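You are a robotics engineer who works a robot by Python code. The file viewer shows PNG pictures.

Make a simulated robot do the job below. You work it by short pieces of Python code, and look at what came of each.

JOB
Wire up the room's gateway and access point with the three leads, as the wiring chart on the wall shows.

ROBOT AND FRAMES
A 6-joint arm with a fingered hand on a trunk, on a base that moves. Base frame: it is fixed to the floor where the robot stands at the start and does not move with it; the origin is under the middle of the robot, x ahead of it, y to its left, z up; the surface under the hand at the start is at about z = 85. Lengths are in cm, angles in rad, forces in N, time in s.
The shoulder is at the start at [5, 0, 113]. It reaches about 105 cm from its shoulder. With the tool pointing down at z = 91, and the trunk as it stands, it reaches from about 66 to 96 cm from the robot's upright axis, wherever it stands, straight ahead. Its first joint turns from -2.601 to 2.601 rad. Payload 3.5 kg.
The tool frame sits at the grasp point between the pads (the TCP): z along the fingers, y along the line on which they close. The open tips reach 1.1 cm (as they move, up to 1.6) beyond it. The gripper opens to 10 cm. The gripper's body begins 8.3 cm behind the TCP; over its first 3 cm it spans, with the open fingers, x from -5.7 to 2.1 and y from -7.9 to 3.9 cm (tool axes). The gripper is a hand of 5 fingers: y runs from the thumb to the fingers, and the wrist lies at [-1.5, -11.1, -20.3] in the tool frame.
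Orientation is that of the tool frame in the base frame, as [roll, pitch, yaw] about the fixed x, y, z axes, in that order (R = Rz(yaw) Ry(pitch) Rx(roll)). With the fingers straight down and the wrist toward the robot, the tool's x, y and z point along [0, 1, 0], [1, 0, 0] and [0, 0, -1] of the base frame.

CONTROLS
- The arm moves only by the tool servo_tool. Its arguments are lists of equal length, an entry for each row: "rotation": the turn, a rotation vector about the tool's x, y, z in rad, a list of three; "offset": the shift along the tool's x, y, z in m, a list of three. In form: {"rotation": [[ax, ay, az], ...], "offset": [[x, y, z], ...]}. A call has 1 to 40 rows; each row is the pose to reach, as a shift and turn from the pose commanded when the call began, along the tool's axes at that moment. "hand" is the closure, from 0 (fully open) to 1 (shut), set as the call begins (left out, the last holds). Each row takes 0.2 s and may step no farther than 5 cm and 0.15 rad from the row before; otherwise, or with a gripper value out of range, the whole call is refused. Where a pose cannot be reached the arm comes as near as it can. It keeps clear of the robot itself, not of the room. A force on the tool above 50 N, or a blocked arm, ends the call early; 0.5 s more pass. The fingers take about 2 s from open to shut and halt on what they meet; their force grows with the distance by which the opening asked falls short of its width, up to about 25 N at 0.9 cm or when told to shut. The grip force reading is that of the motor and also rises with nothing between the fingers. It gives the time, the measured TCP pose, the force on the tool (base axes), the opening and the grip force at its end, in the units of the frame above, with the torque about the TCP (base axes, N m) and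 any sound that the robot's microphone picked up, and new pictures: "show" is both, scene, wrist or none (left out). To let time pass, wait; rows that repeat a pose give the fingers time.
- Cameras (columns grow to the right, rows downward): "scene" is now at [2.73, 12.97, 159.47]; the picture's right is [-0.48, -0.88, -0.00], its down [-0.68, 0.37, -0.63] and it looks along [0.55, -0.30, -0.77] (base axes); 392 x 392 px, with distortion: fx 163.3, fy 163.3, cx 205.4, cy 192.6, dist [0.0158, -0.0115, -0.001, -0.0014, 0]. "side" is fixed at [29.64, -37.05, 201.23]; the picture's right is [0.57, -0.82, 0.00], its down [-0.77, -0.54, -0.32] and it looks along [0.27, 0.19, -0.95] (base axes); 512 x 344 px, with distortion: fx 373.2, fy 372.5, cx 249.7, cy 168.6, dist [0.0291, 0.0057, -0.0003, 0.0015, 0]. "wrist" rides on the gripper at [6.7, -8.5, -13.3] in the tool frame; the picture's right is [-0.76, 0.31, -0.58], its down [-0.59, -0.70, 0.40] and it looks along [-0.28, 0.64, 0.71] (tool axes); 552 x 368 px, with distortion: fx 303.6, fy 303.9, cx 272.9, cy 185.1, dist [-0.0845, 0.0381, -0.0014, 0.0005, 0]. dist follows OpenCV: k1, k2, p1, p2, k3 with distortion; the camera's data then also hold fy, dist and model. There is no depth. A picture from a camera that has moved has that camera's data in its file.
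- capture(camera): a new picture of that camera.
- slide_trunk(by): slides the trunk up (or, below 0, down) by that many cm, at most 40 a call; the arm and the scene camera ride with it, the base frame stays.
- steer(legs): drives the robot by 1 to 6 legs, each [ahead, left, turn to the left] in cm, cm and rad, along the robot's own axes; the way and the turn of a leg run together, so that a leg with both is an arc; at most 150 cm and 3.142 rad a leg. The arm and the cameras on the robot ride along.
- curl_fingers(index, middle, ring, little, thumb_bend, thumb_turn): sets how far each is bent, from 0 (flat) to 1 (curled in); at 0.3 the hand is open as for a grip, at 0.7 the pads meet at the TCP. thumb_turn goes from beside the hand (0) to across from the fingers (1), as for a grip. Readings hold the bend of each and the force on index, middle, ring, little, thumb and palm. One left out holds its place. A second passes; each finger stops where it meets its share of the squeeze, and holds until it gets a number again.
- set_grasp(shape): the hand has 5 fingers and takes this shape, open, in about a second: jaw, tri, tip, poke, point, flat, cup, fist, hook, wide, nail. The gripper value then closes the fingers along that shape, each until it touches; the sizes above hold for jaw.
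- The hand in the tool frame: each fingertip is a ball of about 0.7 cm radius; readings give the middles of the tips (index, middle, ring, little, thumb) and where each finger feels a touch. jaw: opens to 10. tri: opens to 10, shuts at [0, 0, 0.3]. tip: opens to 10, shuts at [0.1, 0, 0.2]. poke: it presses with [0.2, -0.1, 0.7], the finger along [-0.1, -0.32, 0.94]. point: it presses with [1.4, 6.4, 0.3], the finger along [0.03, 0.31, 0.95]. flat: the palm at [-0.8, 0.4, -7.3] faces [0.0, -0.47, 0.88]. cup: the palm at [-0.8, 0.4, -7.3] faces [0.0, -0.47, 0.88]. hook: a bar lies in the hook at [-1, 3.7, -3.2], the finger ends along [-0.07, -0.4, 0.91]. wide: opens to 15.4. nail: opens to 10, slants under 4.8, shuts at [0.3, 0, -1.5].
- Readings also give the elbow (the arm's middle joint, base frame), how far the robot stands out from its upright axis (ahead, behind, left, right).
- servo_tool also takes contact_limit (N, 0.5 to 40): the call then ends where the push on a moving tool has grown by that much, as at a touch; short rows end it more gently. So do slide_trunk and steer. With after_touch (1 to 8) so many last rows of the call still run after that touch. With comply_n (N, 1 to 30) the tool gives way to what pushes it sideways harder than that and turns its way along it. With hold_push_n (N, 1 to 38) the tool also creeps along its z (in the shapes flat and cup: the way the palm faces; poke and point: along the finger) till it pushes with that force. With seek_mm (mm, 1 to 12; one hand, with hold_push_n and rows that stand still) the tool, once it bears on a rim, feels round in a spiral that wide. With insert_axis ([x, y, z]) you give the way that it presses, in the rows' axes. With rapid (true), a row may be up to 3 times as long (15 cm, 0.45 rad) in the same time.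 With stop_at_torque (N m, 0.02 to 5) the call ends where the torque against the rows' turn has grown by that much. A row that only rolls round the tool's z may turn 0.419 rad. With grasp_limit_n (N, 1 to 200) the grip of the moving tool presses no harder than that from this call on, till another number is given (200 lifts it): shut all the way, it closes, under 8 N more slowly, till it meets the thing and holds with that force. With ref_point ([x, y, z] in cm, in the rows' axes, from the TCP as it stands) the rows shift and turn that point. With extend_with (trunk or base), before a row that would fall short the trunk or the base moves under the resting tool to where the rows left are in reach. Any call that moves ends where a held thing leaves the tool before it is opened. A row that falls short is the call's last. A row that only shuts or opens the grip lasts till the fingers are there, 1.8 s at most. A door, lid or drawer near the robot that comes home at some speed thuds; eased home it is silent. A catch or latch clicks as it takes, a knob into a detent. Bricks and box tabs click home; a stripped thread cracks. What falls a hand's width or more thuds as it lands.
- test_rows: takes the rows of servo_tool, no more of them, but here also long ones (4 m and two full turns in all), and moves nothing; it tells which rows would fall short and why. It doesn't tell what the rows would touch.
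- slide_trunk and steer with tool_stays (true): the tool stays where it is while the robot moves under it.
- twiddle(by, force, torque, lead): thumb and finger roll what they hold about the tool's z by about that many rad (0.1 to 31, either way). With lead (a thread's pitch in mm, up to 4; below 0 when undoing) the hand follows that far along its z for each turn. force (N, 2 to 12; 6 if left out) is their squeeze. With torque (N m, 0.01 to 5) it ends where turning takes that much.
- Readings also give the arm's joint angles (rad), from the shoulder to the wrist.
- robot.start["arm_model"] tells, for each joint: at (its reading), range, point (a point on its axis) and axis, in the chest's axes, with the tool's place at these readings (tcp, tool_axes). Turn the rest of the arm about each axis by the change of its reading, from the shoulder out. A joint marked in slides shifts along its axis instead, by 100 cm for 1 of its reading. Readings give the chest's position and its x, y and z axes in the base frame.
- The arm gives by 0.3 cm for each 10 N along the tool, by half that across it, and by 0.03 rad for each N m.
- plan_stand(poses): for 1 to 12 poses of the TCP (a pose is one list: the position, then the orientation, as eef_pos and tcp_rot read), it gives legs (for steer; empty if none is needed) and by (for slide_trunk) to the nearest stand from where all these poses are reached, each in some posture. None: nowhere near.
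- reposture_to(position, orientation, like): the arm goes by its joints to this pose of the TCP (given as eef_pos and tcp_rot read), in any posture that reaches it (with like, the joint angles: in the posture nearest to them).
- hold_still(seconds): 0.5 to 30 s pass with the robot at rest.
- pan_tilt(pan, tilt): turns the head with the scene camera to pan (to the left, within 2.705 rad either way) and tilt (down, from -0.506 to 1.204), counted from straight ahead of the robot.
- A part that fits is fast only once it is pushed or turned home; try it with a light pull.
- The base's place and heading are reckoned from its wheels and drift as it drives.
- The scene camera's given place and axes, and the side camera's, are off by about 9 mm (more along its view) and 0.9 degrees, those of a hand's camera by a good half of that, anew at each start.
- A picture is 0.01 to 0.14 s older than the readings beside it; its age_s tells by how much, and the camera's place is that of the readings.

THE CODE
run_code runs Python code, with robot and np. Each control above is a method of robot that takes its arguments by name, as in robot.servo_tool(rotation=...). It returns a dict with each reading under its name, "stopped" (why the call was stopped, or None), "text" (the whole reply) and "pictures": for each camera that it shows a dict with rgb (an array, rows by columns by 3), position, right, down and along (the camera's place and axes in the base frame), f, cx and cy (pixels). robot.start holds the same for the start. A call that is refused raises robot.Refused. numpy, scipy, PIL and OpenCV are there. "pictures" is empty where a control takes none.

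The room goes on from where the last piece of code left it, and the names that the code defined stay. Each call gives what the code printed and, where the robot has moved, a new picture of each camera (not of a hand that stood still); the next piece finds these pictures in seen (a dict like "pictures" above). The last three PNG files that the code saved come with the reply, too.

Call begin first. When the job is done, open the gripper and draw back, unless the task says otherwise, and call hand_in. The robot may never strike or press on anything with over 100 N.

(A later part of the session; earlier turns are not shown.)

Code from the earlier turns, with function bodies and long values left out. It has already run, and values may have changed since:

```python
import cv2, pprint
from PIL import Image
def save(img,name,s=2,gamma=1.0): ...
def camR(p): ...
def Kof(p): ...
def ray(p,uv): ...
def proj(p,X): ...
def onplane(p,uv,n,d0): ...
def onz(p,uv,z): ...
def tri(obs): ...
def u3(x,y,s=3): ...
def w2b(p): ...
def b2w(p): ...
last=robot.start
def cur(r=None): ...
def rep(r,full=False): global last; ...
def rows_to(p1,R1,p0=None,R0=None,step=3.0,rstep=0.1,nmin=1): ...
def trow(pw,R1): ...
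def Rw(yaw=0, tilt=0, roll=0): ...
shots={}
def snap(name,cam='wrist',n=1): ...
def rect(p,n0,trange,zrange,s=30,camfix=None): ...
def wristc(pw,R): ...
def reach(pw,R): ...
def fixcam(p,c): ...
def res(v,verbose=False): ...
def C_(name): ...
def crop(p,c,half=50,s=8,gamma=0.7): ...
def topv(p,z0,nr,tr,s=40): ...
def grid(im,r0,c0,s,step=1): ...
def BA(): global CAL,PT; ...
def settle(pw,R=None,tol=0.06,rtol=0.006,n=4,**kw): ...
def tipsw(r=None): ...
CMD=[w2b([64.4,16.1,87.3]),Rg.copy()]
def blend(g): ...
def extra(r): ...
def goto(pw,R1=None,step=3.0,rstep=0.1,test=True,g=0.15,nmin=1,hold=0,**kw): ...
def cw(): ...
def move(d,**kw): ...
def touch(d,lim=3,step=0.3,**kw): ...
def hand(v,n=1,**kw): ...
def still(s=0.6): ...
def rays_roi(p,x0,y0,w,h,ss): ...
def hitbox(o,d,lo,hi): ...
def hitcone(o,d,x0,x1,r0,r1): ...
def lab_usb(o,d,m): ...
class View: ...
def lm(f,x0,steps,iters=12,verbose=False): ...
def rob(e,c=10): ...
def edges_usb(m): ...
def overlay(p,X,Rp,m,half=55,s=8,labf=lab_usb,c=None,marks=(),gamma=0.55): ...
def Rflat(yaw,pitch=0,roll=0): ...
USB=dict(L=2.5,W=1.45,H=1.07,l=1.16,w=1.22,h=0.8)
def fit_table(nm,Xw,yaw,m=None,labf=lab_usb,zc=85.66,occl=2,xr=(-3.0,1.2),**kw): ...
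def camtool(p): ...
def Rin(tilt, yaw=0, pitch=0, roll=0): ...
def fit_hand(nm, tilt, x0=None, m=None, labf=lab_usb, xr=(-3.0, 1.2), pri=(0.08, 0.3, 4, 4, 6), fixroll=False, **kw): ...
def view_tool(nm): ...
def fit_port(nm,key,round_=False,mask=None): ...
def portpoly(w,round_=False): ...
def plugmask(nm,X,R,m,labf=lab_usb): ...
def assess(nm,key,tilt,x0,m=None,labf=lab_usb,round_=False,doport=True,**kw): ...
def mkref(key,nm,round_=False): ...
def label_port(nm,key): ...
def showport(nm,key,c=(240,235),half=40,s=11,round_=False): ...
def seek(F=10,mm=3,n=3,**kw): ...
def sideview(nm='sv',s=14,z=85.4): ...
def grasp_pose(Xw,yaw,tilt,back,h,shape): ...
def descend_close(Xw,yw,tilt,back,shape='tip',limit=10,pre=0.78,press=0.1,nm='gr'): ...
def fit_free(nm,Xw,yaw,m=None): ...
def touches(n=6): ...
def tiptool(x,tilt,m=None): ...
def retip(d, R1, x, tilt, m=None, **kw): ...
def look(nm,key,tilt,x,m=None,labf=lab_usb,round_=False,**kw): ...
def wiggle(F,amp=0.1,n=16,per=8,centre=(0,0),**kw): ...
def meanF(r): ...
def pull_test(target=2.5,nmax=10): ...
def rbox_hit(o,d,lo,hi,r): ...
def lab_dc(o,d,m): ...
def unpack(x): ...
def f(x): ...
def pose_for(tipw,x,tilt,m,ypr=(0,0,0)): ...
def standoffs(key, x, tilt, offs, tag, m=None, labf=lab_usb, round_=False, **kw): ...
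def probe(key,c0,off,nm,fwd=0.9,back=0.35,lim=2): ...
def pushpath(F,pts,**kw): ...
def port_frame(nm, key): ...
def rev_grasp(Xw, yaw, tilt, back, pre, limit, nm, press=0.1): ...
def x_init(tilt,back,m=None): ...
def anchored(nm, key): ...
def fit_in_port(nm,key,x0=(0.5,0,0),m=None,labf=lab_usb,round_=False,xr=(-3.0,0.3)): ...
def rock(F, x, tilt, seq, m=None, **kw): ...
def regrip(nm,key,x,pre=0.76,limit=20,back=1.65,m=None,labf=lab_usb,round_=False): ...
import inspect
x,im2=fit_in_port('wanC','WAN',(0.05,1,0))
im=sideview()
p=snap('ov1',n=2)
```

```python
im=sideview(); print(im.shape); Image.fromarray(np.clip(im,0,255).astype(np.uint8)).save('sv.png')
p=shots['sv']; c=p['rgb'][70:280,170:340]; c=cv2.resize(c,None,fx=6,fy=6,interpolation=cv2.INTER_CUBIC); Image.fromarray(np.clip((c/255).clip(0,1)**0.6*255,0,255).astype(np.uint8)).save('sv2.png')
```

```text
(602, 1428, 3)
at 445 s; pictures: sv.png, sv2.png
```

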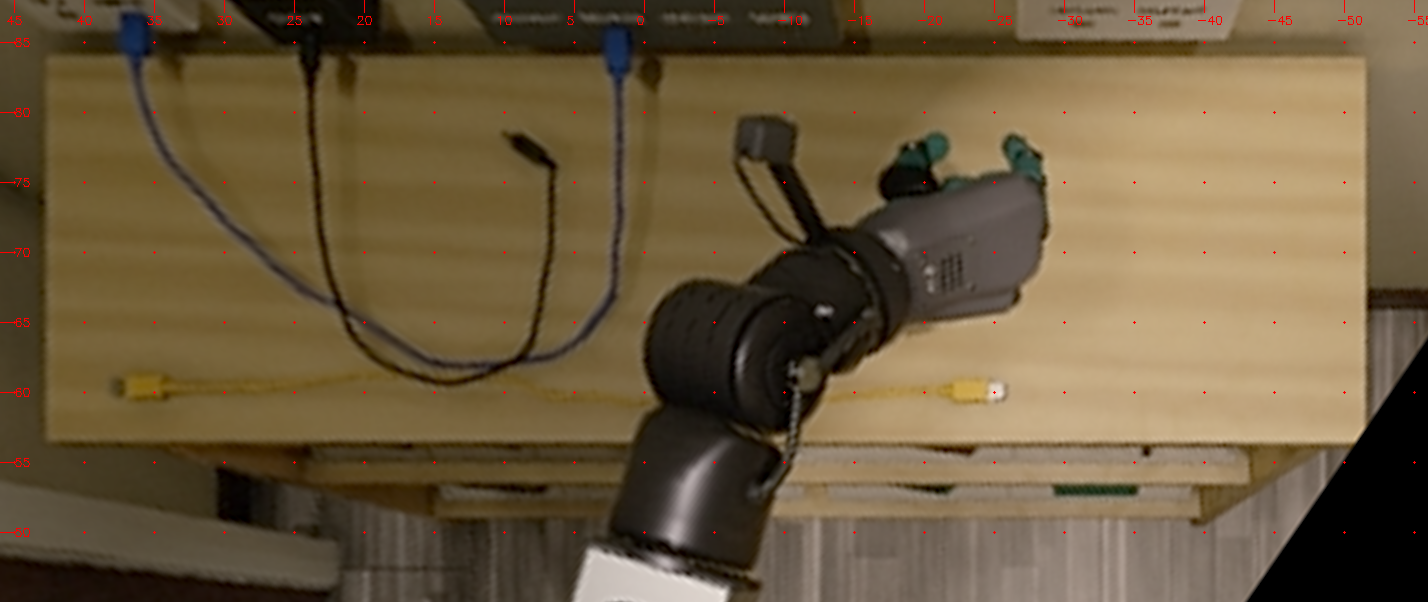

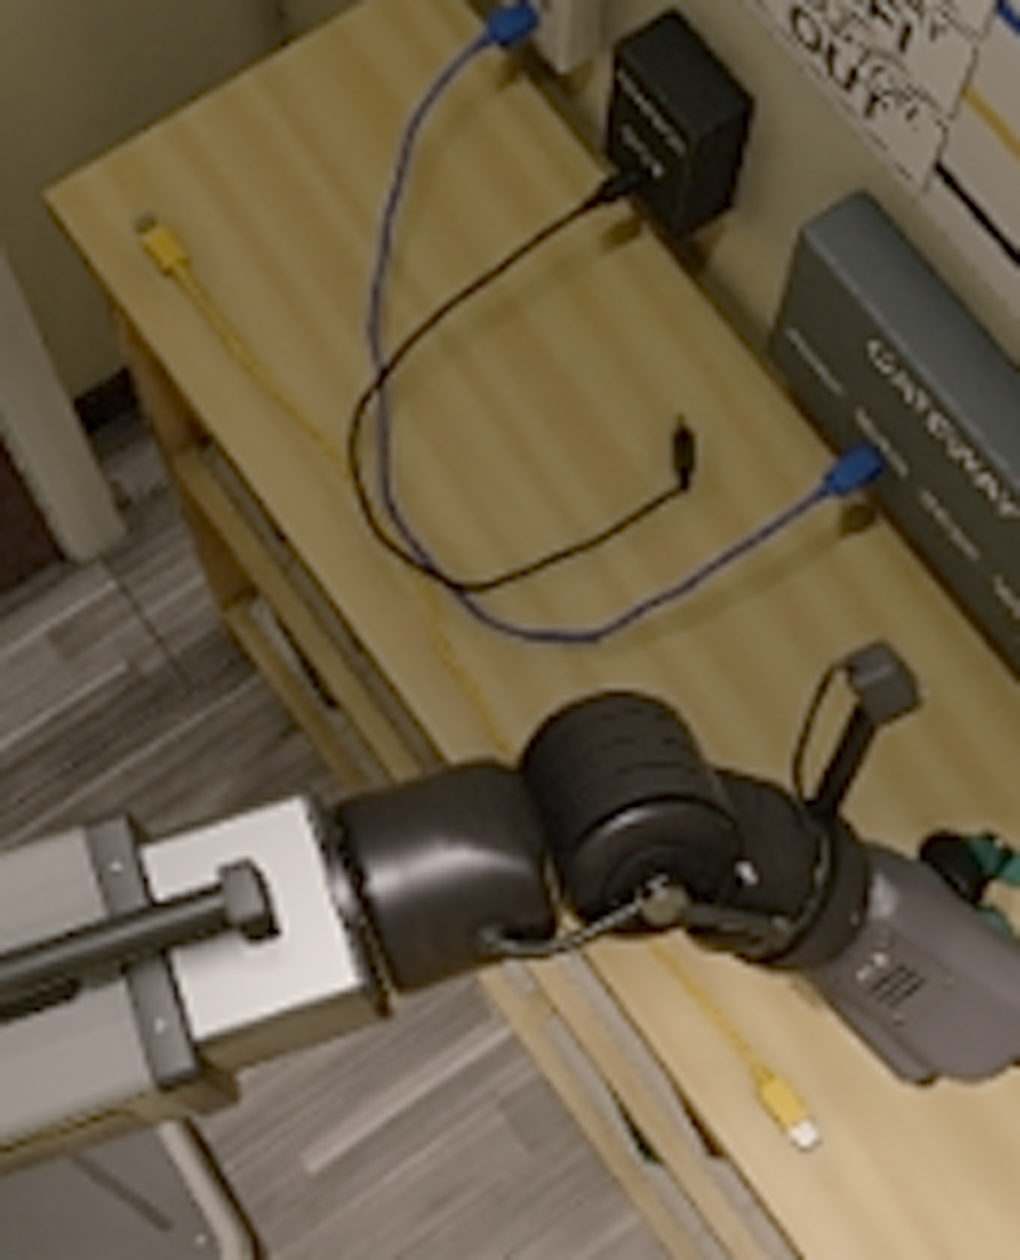

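```python
for pw,yaw,tl in [((59.5,-22.5,89),90,-20),((60,-35,87),100,-20),((62,-47,88),100,-20),((64,-47,100),105,-20),((65,-47,110),110,-20),((70,-43,95),140,-20),((74,-40,86),160,-20),((74,-38,86),170,-20),((74,-36,86),176,-20),((74,-40,86),170,-35),((74,-42,86),150,-30)]:
    R=Rw(yaw,tl,0); ro,of=rows_to(w2b(pw),R,CMD[0],CMD[1],step=30,rstep=0.5)
    print(pw,yaw,tl,reach(np.array(pw,float),R),robot.test_rows(rotation=ro,offset=of)['text'][:200])
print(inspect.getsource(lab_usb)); print(USB); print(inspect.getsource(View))
```

```text
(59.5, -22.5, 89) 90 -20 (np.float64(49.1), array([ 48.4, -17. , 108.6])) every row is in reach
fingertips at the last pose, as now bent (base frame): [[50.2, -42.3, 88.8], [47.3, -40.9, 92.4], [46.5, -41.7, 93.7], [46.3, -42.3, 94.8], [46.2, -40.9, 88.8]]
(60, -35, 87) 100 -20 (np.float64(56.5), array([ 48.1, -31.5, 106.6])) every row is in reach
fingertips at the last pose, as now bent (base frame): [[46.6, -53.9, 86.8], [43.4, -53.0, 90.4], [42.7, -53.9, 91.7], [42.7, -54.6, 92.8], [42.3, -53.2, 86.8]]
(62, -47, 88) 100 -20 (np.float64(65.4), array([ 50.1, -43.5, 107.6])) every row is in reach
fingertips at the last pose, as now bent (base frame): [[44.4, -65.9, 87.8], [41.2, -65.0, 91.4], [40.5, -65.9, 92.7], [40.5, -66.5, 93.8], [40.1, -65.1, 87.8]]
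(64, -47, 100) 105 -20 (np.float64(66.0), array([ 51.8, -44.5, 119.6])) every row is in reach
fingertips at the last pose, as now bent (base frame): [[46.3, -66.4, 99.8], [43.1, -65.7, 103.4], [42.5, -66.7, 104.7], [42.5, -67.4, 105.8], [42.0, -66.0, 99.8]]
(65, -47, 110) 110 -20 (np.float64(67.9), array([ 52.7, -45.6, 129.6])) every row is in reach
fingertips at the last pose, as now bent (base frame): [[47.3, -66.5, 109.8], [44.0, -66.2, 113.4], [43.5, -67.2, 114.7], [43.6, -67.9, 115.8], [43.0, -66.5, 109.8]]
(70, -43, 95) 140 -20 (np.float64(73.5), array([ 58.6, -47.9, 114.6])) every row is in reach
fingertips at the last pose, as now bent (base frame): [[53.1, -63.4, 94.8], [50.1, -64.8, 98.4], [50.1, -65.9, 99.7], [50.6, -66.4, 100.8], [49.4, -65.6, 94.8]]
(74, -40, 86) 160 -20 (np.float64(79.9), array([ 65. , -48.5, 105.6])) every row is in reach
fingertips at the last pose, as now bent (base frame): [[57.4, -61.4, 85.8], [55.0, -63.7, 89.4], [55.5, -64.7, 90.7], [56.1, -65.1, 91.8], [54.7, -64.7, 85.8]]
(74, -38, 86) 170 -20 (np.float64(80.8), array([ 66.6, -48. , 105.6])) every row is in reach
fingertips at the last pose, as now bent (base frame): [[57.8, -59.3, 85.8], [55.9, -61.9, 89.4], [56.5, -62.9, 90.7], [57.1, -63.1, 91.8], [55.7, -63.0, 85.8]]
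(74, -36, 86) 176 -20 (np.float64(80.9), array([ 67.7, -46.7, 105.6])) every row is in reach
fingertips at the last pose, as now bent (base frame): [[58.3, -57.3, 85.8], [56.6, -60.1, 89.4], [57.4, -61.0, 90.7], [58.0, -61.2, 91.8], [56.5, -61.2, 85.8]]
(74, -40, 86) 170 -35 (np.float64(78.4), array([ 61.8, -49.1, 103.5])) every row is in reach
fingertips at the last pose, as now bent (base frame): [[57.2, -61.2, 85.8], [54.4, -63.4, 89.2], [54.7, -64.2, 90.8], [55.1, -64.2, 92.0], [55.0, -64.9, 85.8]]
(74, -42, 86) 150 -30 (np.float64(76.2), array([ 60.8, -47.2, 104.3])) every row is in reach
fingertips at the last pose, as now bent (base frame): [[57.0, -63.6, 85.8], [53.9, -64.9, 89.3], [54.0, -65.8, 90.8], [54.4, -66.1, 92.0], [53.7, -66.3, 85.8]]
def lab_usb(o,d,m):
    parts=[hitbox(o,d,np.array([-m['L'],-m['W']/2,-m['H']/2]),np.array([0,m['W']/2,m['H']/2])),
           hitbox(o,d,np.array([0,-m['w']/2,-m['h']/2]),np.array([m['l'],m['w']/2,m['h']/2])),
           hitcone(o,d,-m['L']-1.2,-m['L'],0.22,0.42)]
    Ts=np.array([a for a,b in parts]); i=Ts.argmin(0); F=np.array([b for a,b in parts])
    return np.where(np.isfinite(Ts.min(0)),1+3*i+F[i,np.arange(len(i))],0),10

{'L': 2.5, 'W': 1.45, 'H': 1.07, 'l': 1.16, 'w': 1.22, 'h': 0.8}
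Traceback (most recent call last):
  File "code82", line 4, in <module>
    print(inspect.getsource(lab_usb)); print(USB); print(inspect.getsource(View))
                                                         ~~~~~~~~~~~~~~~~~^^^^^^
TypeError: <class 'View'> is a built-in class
at 445 s; pictures: scene, wrist, side
```

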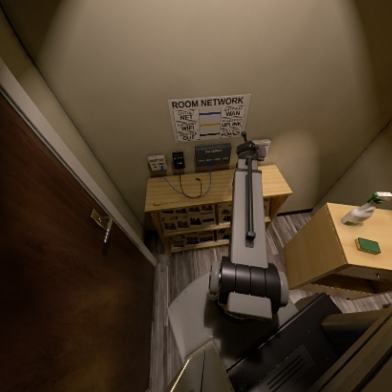

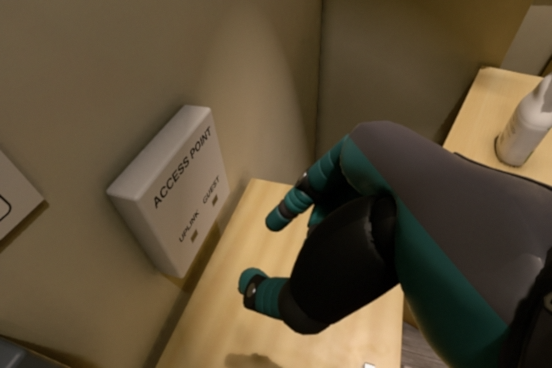

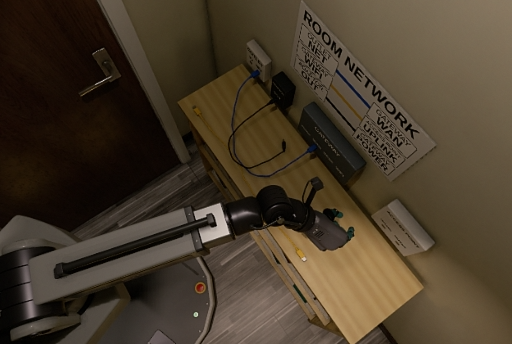

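```python
goto([67,-27,102],Rw(90,-20,0),step=2,rstep=0.1)
goto([59.6,-26.5,90],Rw(90,-20,0),step=2,hold=3)
p=snap('yr0',n=3)
im=grid(topv(p,86.1,(65,54),(-15,-32),60),65,-15,60,1); save(im,'a.png',1)
```

```text
t 448.8 stop None | pw [ 67.19 -27.09 102.15] Fw [-0.9  0.5 -0.3] open 3.2 grip 0.0 ff [0.0, 0.1, 0.0, 0.1, 0.0, 0.1]
t 451.1 stop None | pw [ 59.61 -26.45  90.08] Fw [0.2 0.8 0.8] open 3.2 grip 0.0 ff [0.1, 0.0, 0.1, 0.0, 0.0, 0.1]
   >> ['mean force: [-0.01, 0.03, -0.34]']
at 451 s; pictures: scene, wrist, side, a.png
```

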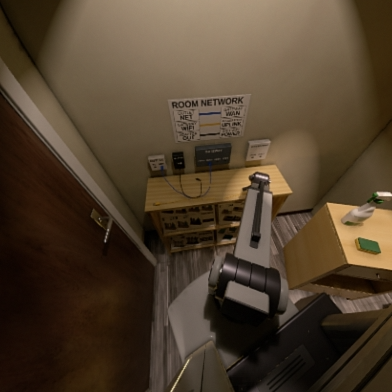

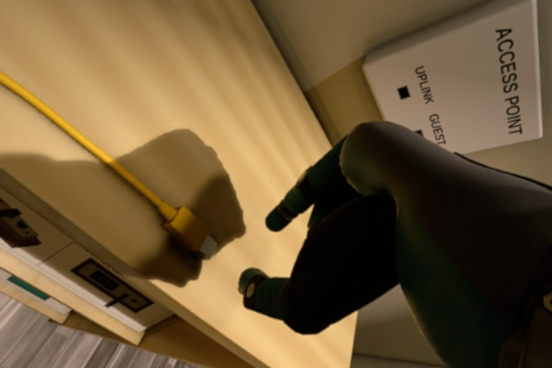

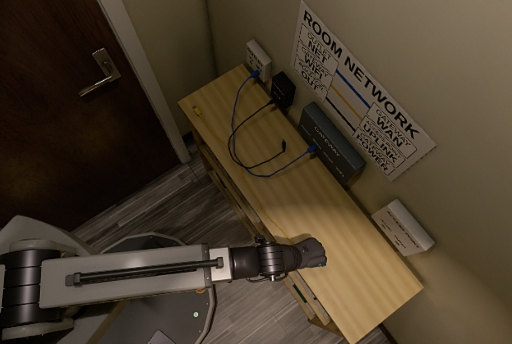

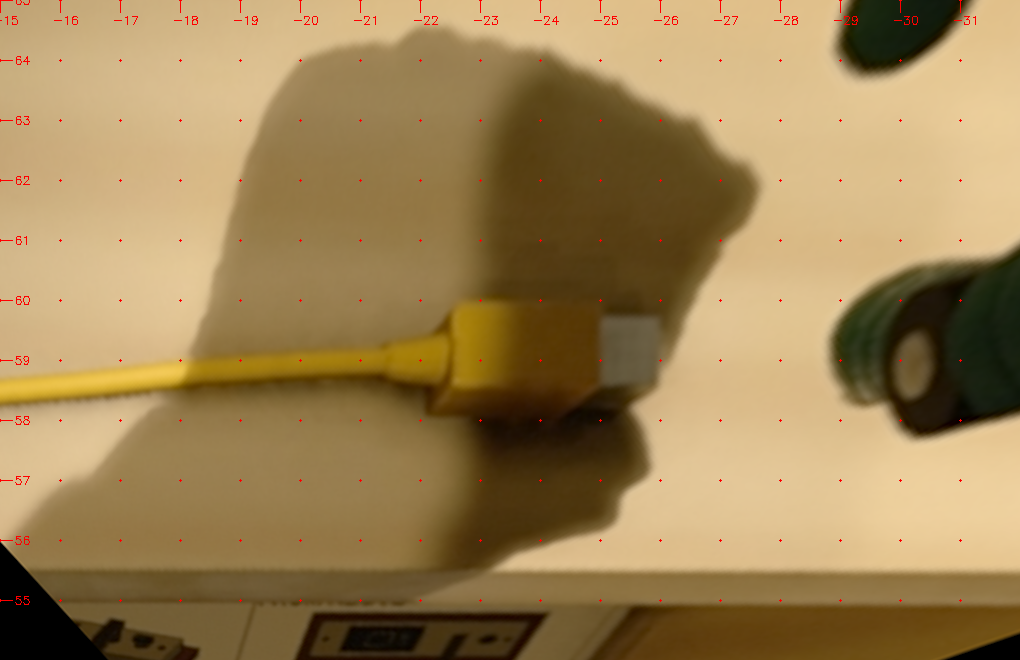

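```python
Xy,yy,im=fit_table('yr0',[59.25,-25.0],-90)
assert abs(Xy[0]-59.25)<0.3 and abs(Xy[1]+25)<0.3 and abs(yy+90)<6
im2=rev_grasp(Xy,yy,-20,1.3,0.76,12,'yr1')
save(np.hstack([cv2.resize(im,(770,770)),im2]),'a.png',1)
```

```text
yr0 plug [ 59.339 -24.813  85.66 ] yaw -90.6 rms 4.4
t 452.6 stop None | pw [ 59.55 -23.44  88.87] Fw [ 0.1  0.4 -0.6] open 2.47 grip 0.1 ff [0.1, 0.0, 0.1, 0.0, 0.0, 0.0]
   >> ['mean force: [-0.16, -0.24, -0.24]']
t 453.4 stop None | pw [ 59.31 -23.57  87.39] Fw [-0.2 -0.1  0.3] open 2.19 grip 0.1 ff [0.0, 0.0, 0.0, 0.0, 0.0, 0.1]
t 453.9 stop None | pw [ 59.28 -23.57  87.39] Fw [ 0.4 -0.1 -0.3] open 2.19 grip 0.1 ff [0.1, 0.0, 0.0, 0.1, 0.1, 0.0]
   >> ['mean force: [0.15, 0.27, 0.34]']
t 457.0 stop stopped in row 13: the force on the tool changed by as much as was asked; the commanded pose now lies on the row's line, as far along as the tool got | pw [ 59.49 -23.48  86.5 ] Fw [-0.1  0.5  0.6] open 2.21 grip 0.1 ff [0.0, 0.0, 0.1, 0.0, 0.2, 0.0]
t 457.8 stop None | pw [ 59.33 -23.46  86.38] Fw [ 1.  -0.3  1.6] open 2.3 grip 0.0 ff [0.1, 0.2, 0.0, 0.0, 1.4, 0.0]
   >> ['mean force: [0.18, -0.67, 1.12]', 'touch: [-, -, -, -, [0.3, -2.14, 1.26]]']
[[ 61.306 -23.667  85.987]
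 [ 57.396 -23.668  86.133]]
t 461.2 stop None | pw [ 59.32 -23.46  86.4 ] Fw [0.9 0.8 2.1] open 1.13 grip 5.6 ff [5.7, 0.0, 0.0, 0.1, 6.8, 0.0]
   >> ['mean force: [-0.51, 0.15, 2.03]', 'touch: [[-0.04, 1.21, 0.41], -, -, -, [0.05, -0.38, 0.39]]']
[[0.05, 1.71, 0.45], [-0.81, -1.54, -4.5], [-2.35, -1.89, -5.36], [-3.17, -1.68, -6.23], [0.07, -0.78, 0.32]] [[ 61.033 -23.578  85.958]
 [ 58.544 -23.493  86.077]]
at 461 s; pictures: scene, wrist, side
```

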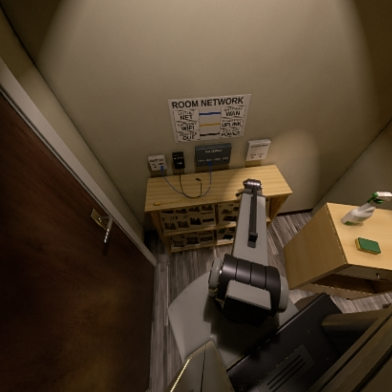

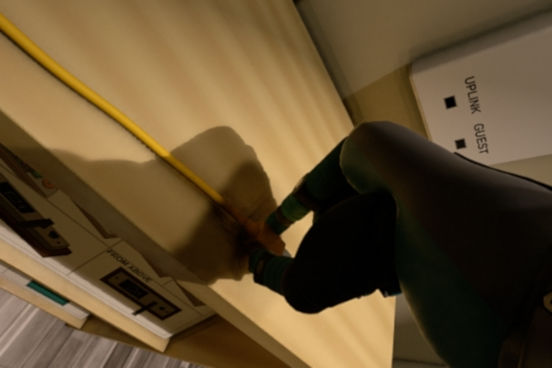

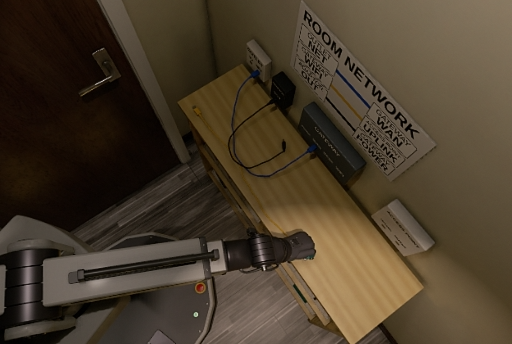

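```python
r=move([0,-0.3,1.2],step=0.3,hold=3)
p=snap('yr2',n=2); im3=crop(p,(265,240),55,7,0.55)[0]; print(r['fingertips'])
save(np.hstack([im2,im3]),'a.png',0.7)
```

```text
t 462.9 stop None | pw [ 59.27 -23.65  87.28] Fw [-0.7 -0.5 -0.6] open 1.12 grip 5.2 ff [5.5, 0.0, 0.1, 0.0, 5.6, 0.0]
   >> ['mean force: [0.19, 0.0, -0.17]', 'touch: [[0.03, 1.18, 0.36], -, -, -, [-0.06, -0.28, 0.29]]']
[[0.05, 1.71, 0.45], [-0.8, -1.59, -4.71], [-2.35, -1.89, -5.36], [-3.17, -1.68, -6.23], [0.07, -0.78, 0.32]]
at 463 s; pictures: scene, wrist, side, a.png
```

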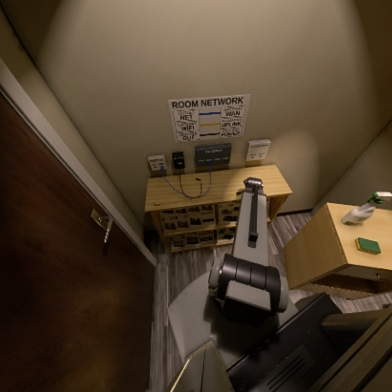

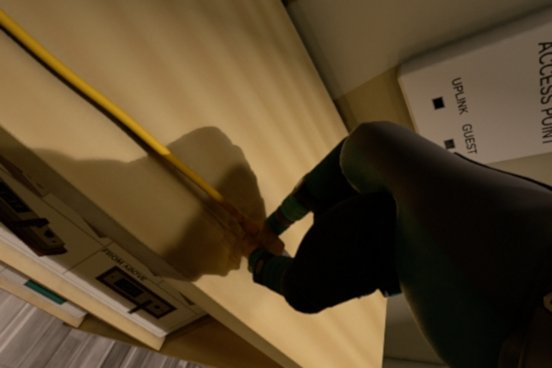

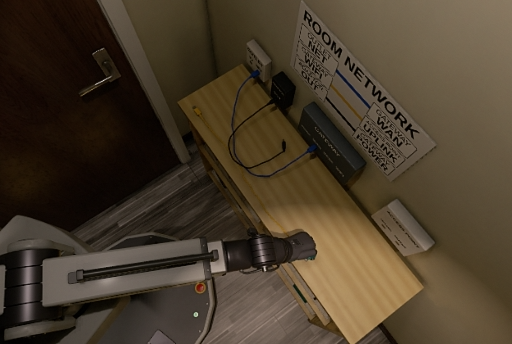

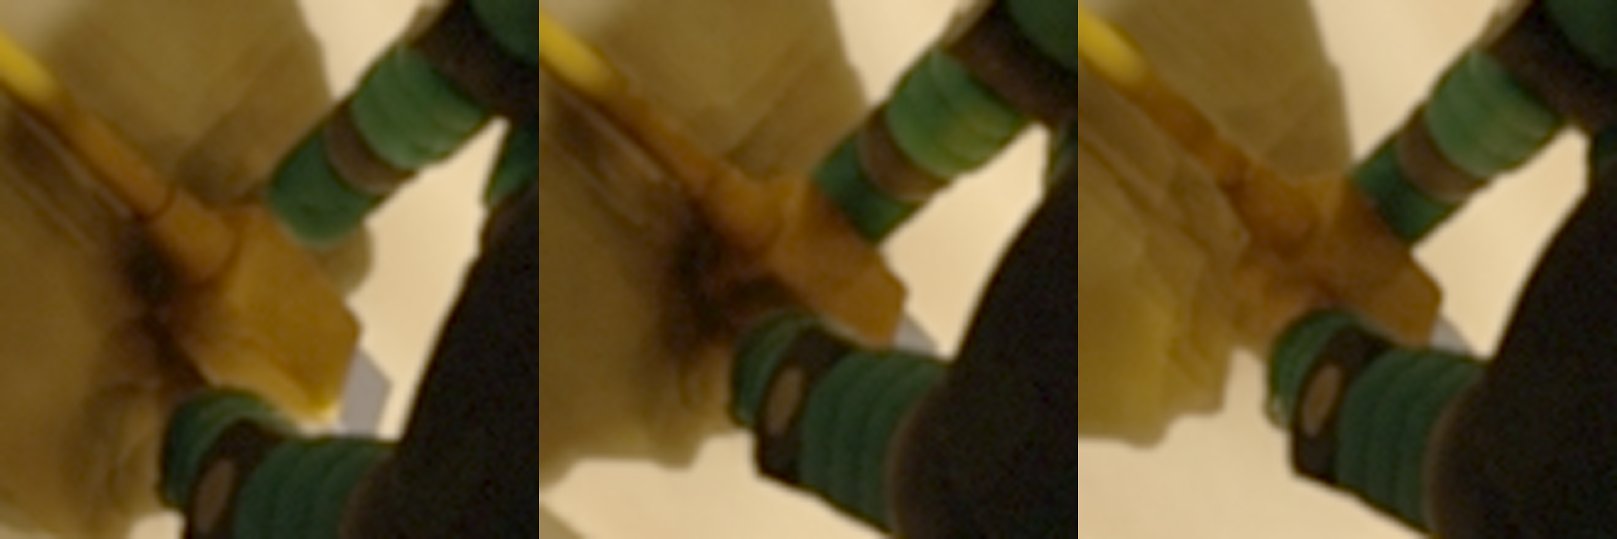

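```python
r=hand(1.0,4,grasp_limit_n=12)
r=goto([60.5,-34,88],Rw(92,-20,0),step=0.7,hold=1)
p=snap('yr3',n=2); im3=crop(p,(265,240),55,7,0.55)[0]; print(r['fingertips'])
save(sideview(),'a.png',1); save(im3,'b.png',0.7)
```

```text
t 463.8 stop None | pw [ 59.26 -23.64  87.27] Fw [-0.1  0.6 -0.1] open 1.12 grip 5.9 ff [5.7, 0.0, 0.0, 0.1, 5.5, 0.0]
   >> ['mean force: [-0.13, 0.09, 0.12]', 'touch: [[-0.03, 1.16, 0.25], -, -, -, [-0.01, -0.34, 0.34]]']
t 467.2 stop None | pw [ 60.45 -34.08  87.92] Fw [ 0.2 -0.7  0.3] open 1.12 grip 5.9 ff [5.5, 0.1, 0.1, 0.1, 5.5, 0.1]
   >> ['touch: [[0.06, 1.21, 0.39], -, -, -, [-0.09, -0.34, 0.29]]']
[[0.05, 1.71, 0.45], [-0.8, -1.59, -4.71], [-2.35, -1.89, -5.36], [-3.17, -1.68, -6.23], [-0.1, -0.78, 0.32]]
at 467 s; pictures: scene, wrist, side, a.png, b.png
```

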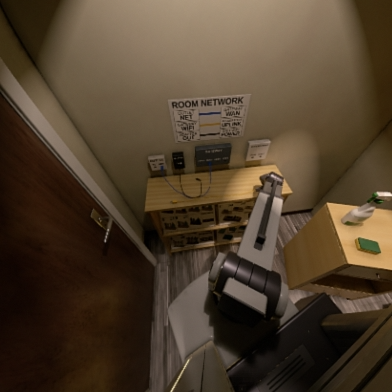

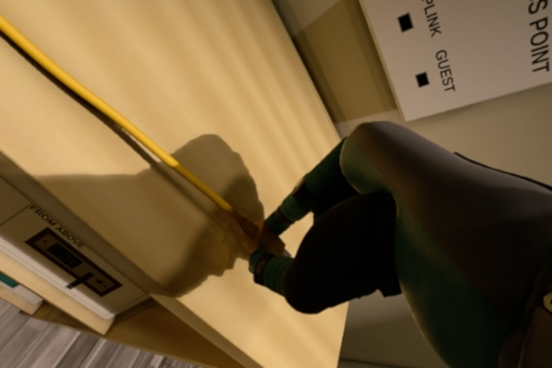

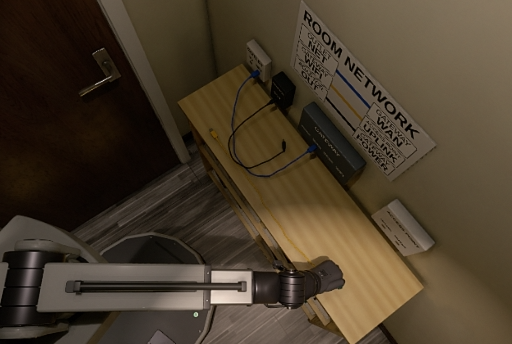

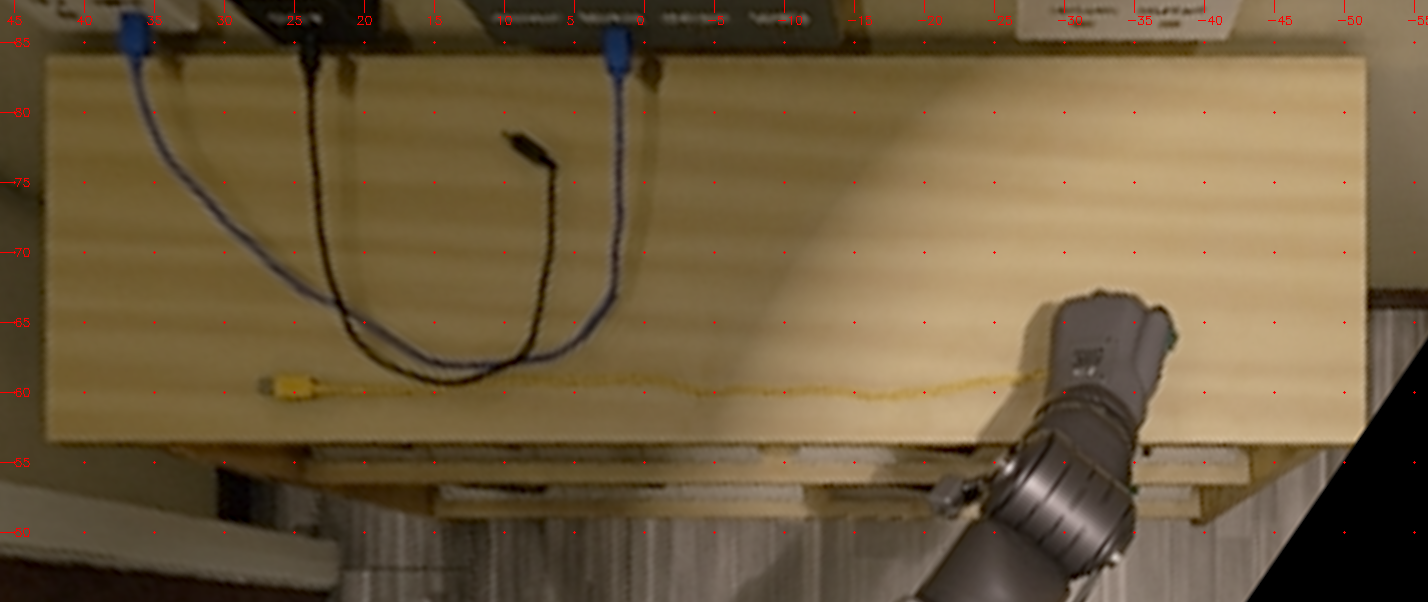

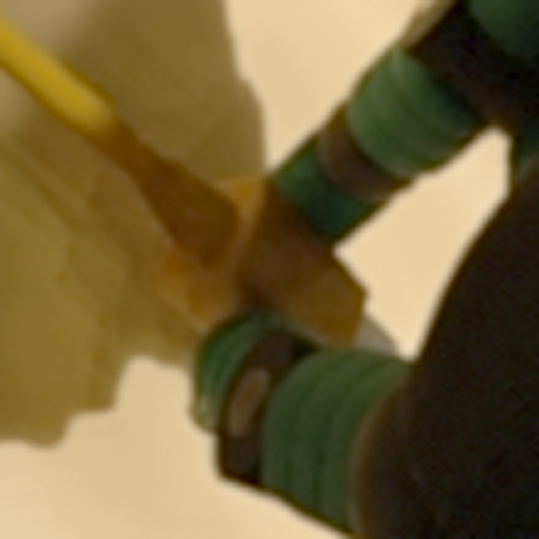

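```python
r=goto([59.5,-47,88.5],Rw(92,-20,0),step=0.7,hold=1)
p=snap('yr4',n=2); im3=crop(p,(265,240),55,7,0.55)[0]; print(r['fingertips'])
save(sideview(),'a.png',1); save(im3,'b.png',0.7)
```

```text
t 471.9 stop None | pw [ 59.25 -46.96  88.31] Fw [ 0.3 -0.2  0. ] open 0.91 grip 5.6 ff [5.1, 0.1, 0.0, 0.0, 5.2, 0.0]
   >> ['touch: [[0.0, 1.15, 0.32], -, -, -, [-0.04, -0.29, 0.36]]']
[[-0.04, 1.66, 0.32], [-0.8, -1.59, -4.71], [-2.35, -1.89, -5.36], [-3.17, -1.68, -6.23], [0.03, -0.94, 0.42]]
at 472 s; pictures: scene, wrist, side, a.png, b.png
```

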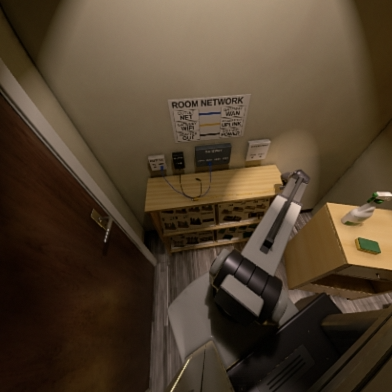

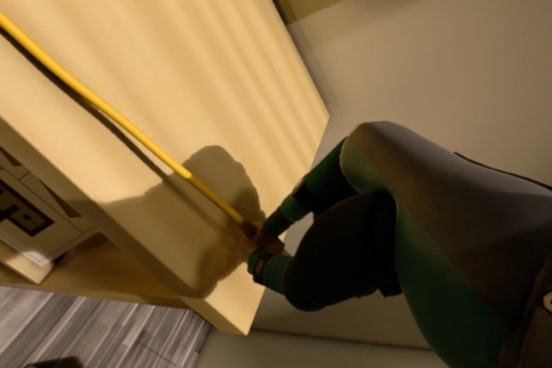

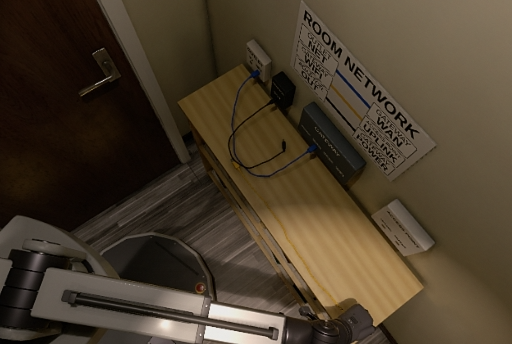

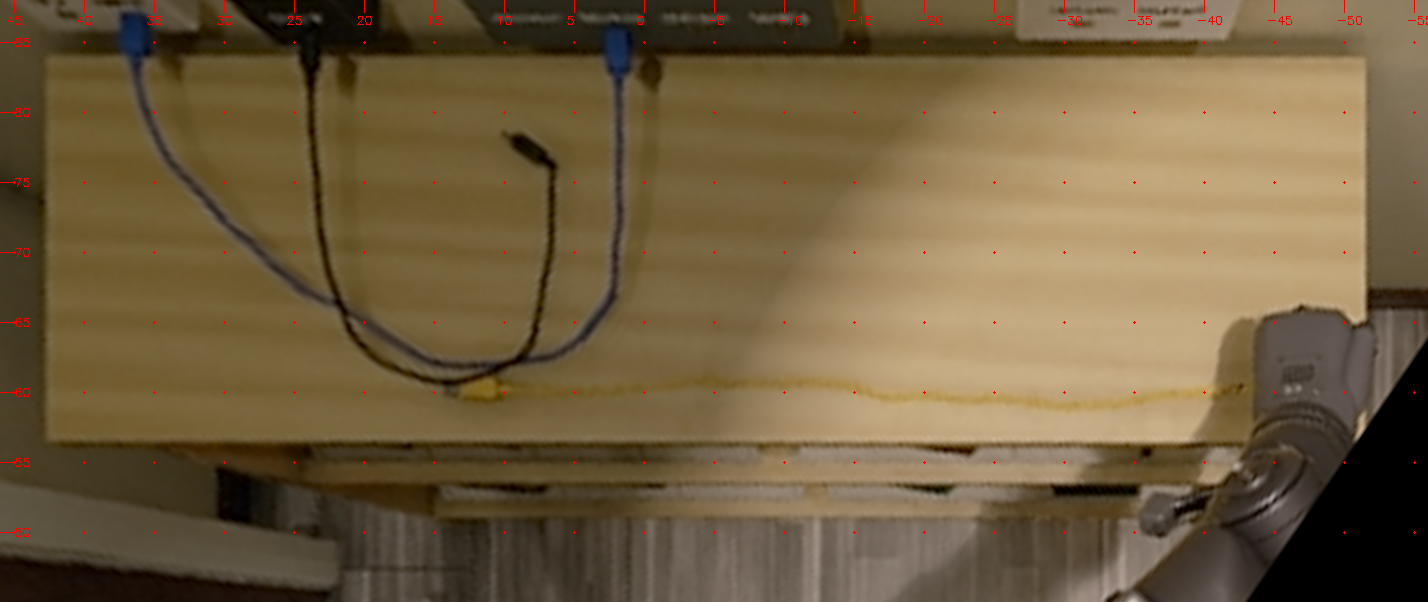

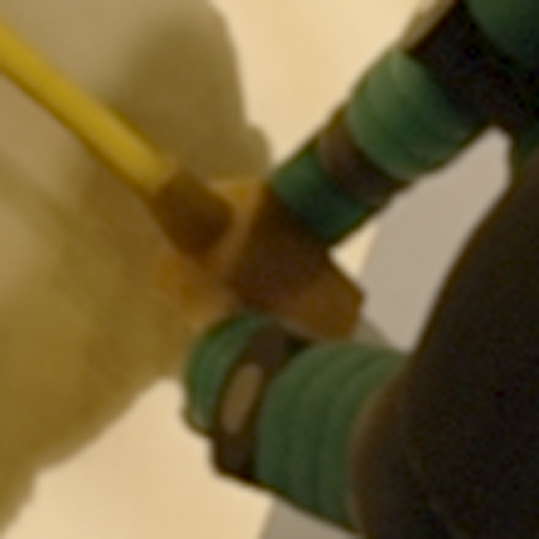

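```python
ims=[]
for rl in (0,30,-30):
    x,X,R,im=fit_hand('yr4',-20,[-1.3,-0.4,-0.4,180,0,rl],pri=(0.15,0.5,1e4,10,1e3)); ims.append(im)
save(np.hstack(ims),'a.png',0.7)
```

```text
yr4 in hand [ -1.3   -0.36  -0.66 183.74  -2.49   1.71] sd [0.04 0.03 0.04 0.35 0.38 1.1 ] rms 4.08 pinch in plug [-1.18  0.08  0.26] tip [-2.45 -0.44 -0.71]
yr4 in hand [ -1.32  -0.41  -0.71 184.15  -2.77   5.52] sd [0.04 0.03 0.04 0.35 0.38 1.01] rms 4.05 pinch in plug [-1.21  0.07  0.3 ] tip [-2.48 -0.49 -0.77]
yr4 in hand [ -1.37  -0.42  -0.73 183.65  -2.32   1.96] sd [0.04 0.03 0.04 0.35 0.38 1.05] rms 4.06 pinch in plug [-1.26  0.03  0.33] tip [-2.53 -0.5  -0.77]
at 472 s; pictures: a.png
```

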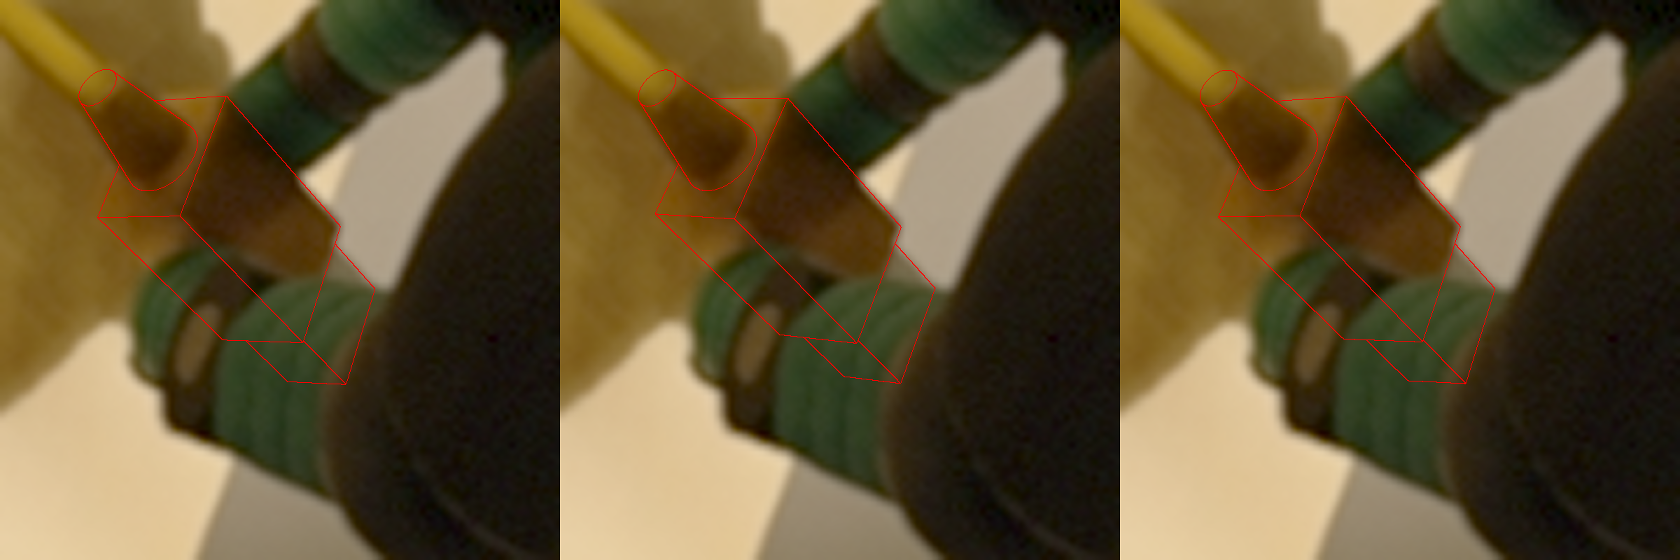

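```python
print(reach(np.array([72,-47,93.]),Rw(125,-20,0)))
r=goto([65,-48,94],Rw(105,-20,0),step=0.6,rstep=0.03)
r=goto([72,-47,95],Rw(125,-20,0),step=0.6,rstep=0.03,hold=1)
p=snap('yr5',n=2); x,X,R,im=fit_hand('yr5',-20,[-1.3,-0.4,-0.7,183,0,0],pri=(0.15,0.5,1e4,10,1e3))
save(sideview(),'a.png',1); save(im,'b.png',0.7)
```

```text
(np.float64(75.1), array([ 59.7, -48.8, 112.6]))
t 475.5 stop None | pw [ 64.98 -48.    93.81] Fw [-0.8 -0.2  0.7] open 0.92 grip 5.1 ff [5.3, 0.0, 0.0, 0.1, 5.2, 0.1]
   >> ['touch: [[-0.07, 1.18, 0.51], -, -, -, [0.0, -0.32, 0.29]]']
t 478.8 stop None | pw [ 71.89 -47.08  95.06] Fw [-0.2 -0.1  0.1] open 0.92 grip 5.7 ff [5.1, 0.0, 0.0, 0.0, 5.2, 0.0]
   >> ['touch: [[-0.01, 1.23, 0.48], -, -, -, [0.04, -0.34, 0.33]]']
yr5 in hand [ -1.4   -0.49  -0.72 184.42   0.1    6.86] sd [0.02 0.02 0.02 0.36 0.38 0.77] rms 5.23 pinch in plug [-1.27  0.01  0.38] tip [-2.56 -0.58 -0.72]
at 479 s; pictures: scene, wrist, side, a.png, b.png
```

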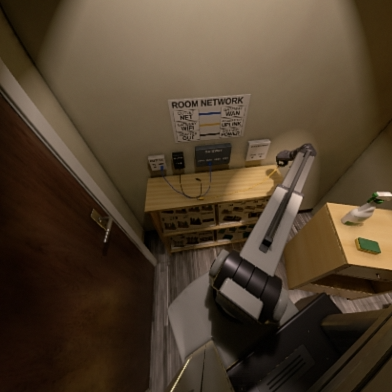

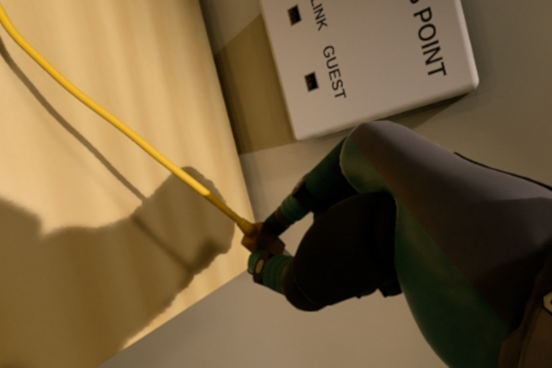

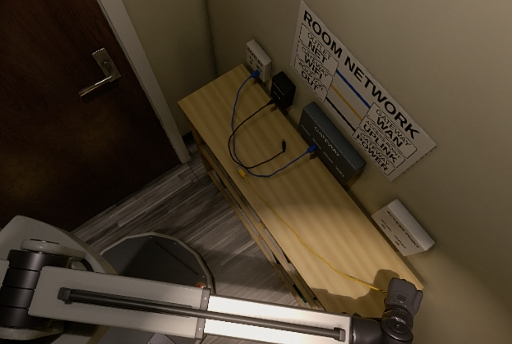

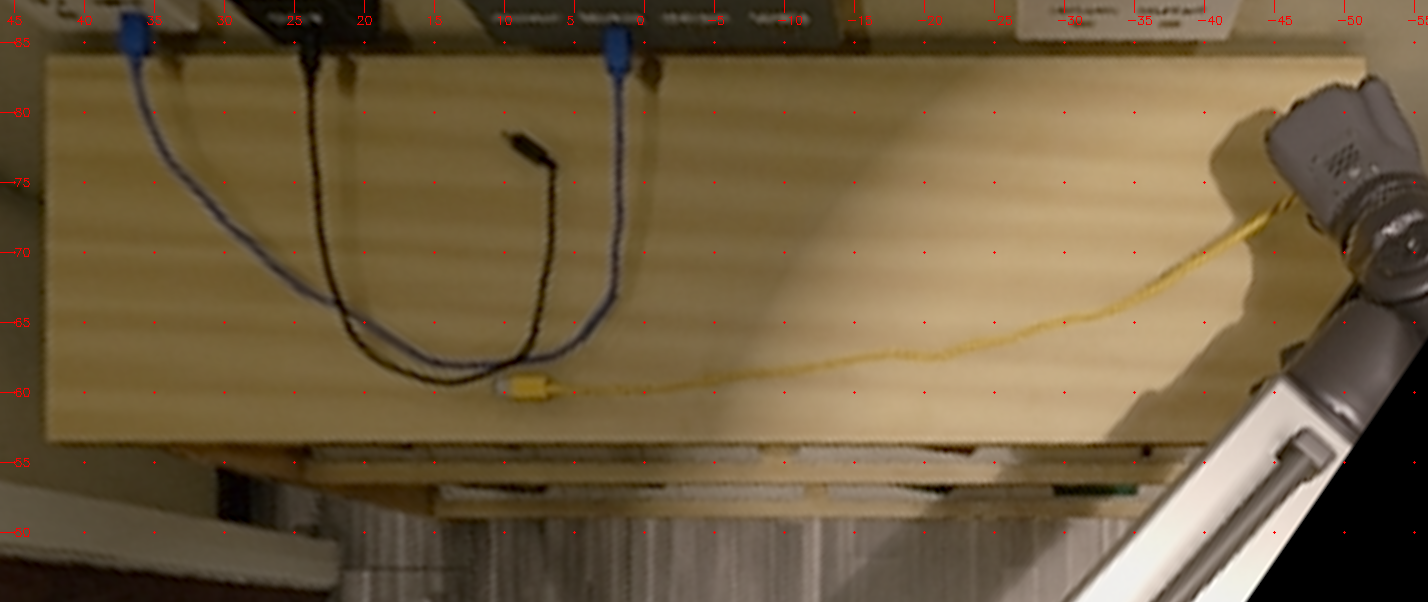

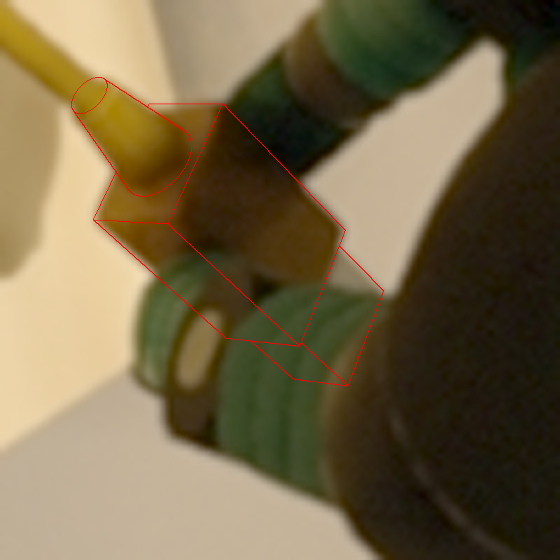

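```python
for yaw in (0,-20,-35,-50):
    R=Rw(yaw,44,0); pw=np.array([72,-44,86.]); ro,of=rows_to(w2b(pw),R,CMD[0],CMD[1],step=30,rstep=0.3)
    print(yaw,reach(pw,R),robot.test_rows(rotation=ro,offset=of)['text'][:150].split('\n')[0])
print(reach(np.array([72,-43,86.5]),Rw(156,-20,0)))
r=goto([72,-45,88],Rw(145,-20,0),step=0.6,rstep=0.03)
r=goto([72,-43,87],Rw(156,-20,0),step=0.6,rstep=0.03)
r=touch([0,0,-1.2],2,0.1)
p=snap('yr6',n=2); x,X,R,im=fit_hand('yr6',-20,[-1.3,-0.4,-0.7,183,0,0],pri=(0.15,0.5,1e4,10,1e3))
save(sideview(),'a.png',1); save(im,'b.png',0.7)
```

```text
0 (np.float64(66.1), array([ 56.8, -32.9,  99.6])) every row is in reach
-20 (np.float64(67.7), array([ 61.5, -28.4,  99.6])) every row is in reach
-35 (np.float64(70.5), array([ 65.9, -26.2,  99.6])) every row is in reach
-50 (np.float64(74.4), array([ 70.7, -25.2,  99.6])) would fall short: row 6 (row 6: the arm can't take that pose from this posture; short by 0.8 cm and 0.262 rad; another posture of the arm reaches the 
(np.float64(79.4), array([ 62.4, -50.9, 106.1]))
t 481.9 stop None | pw [ 71.88 -45.08  87.98] Fw [-0.5 -0.6  1.1] open 0.98 grip 5.9 ff [5.9, 0.0, 0.1, 0.1, 6.0, 0.1]
   >> ['touch: [[0.04, 1.11, 0.39], -, -, -, [-0.06, -0.24, 0.26]]']
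t 483.9 stop None | pw [ 71.98 -43.09  87.02] Fw [ 0.1 -0.4 -0.4] open 0.98 grip 5.5 ff [6.0, 0.0, 0.1, 0.0, 6.1, 0.0]
   >> ['touch: [[0.0, 1.2, 0.44], -, -, -, [-0.06, -0.26, 0.32]]']
t 486.5 stop stopped in row 10: the force on the tool changed by as much as was asked; the commanded pose now lies on the row's line, as far along as the tool got | pw [ 71.89 -43.17  86.07] Fw [ 0.3 -0.1  0.9] open 1.47 grip 6.7 ff [6.3, 0.0, 0.1, 0.0, 7.0, 0.0]
   >> ['touch: [[-0.01, 1.25, 0.27], -, -, -, [0.01, -0.31, 0.33]]']
yr6 in hand [ -1.47  -0.59  -0.73 184.1    7.02   5.38] sd [0.05 0.04 0.05 0.53 0.7  2.12] rms 4.12 pinch in plug [-1.26  0.09  0.59] tip [-2.62 -0.67 -0.59]
at 486 s; pictures: scene, wrist, side, a.png, b.png
```

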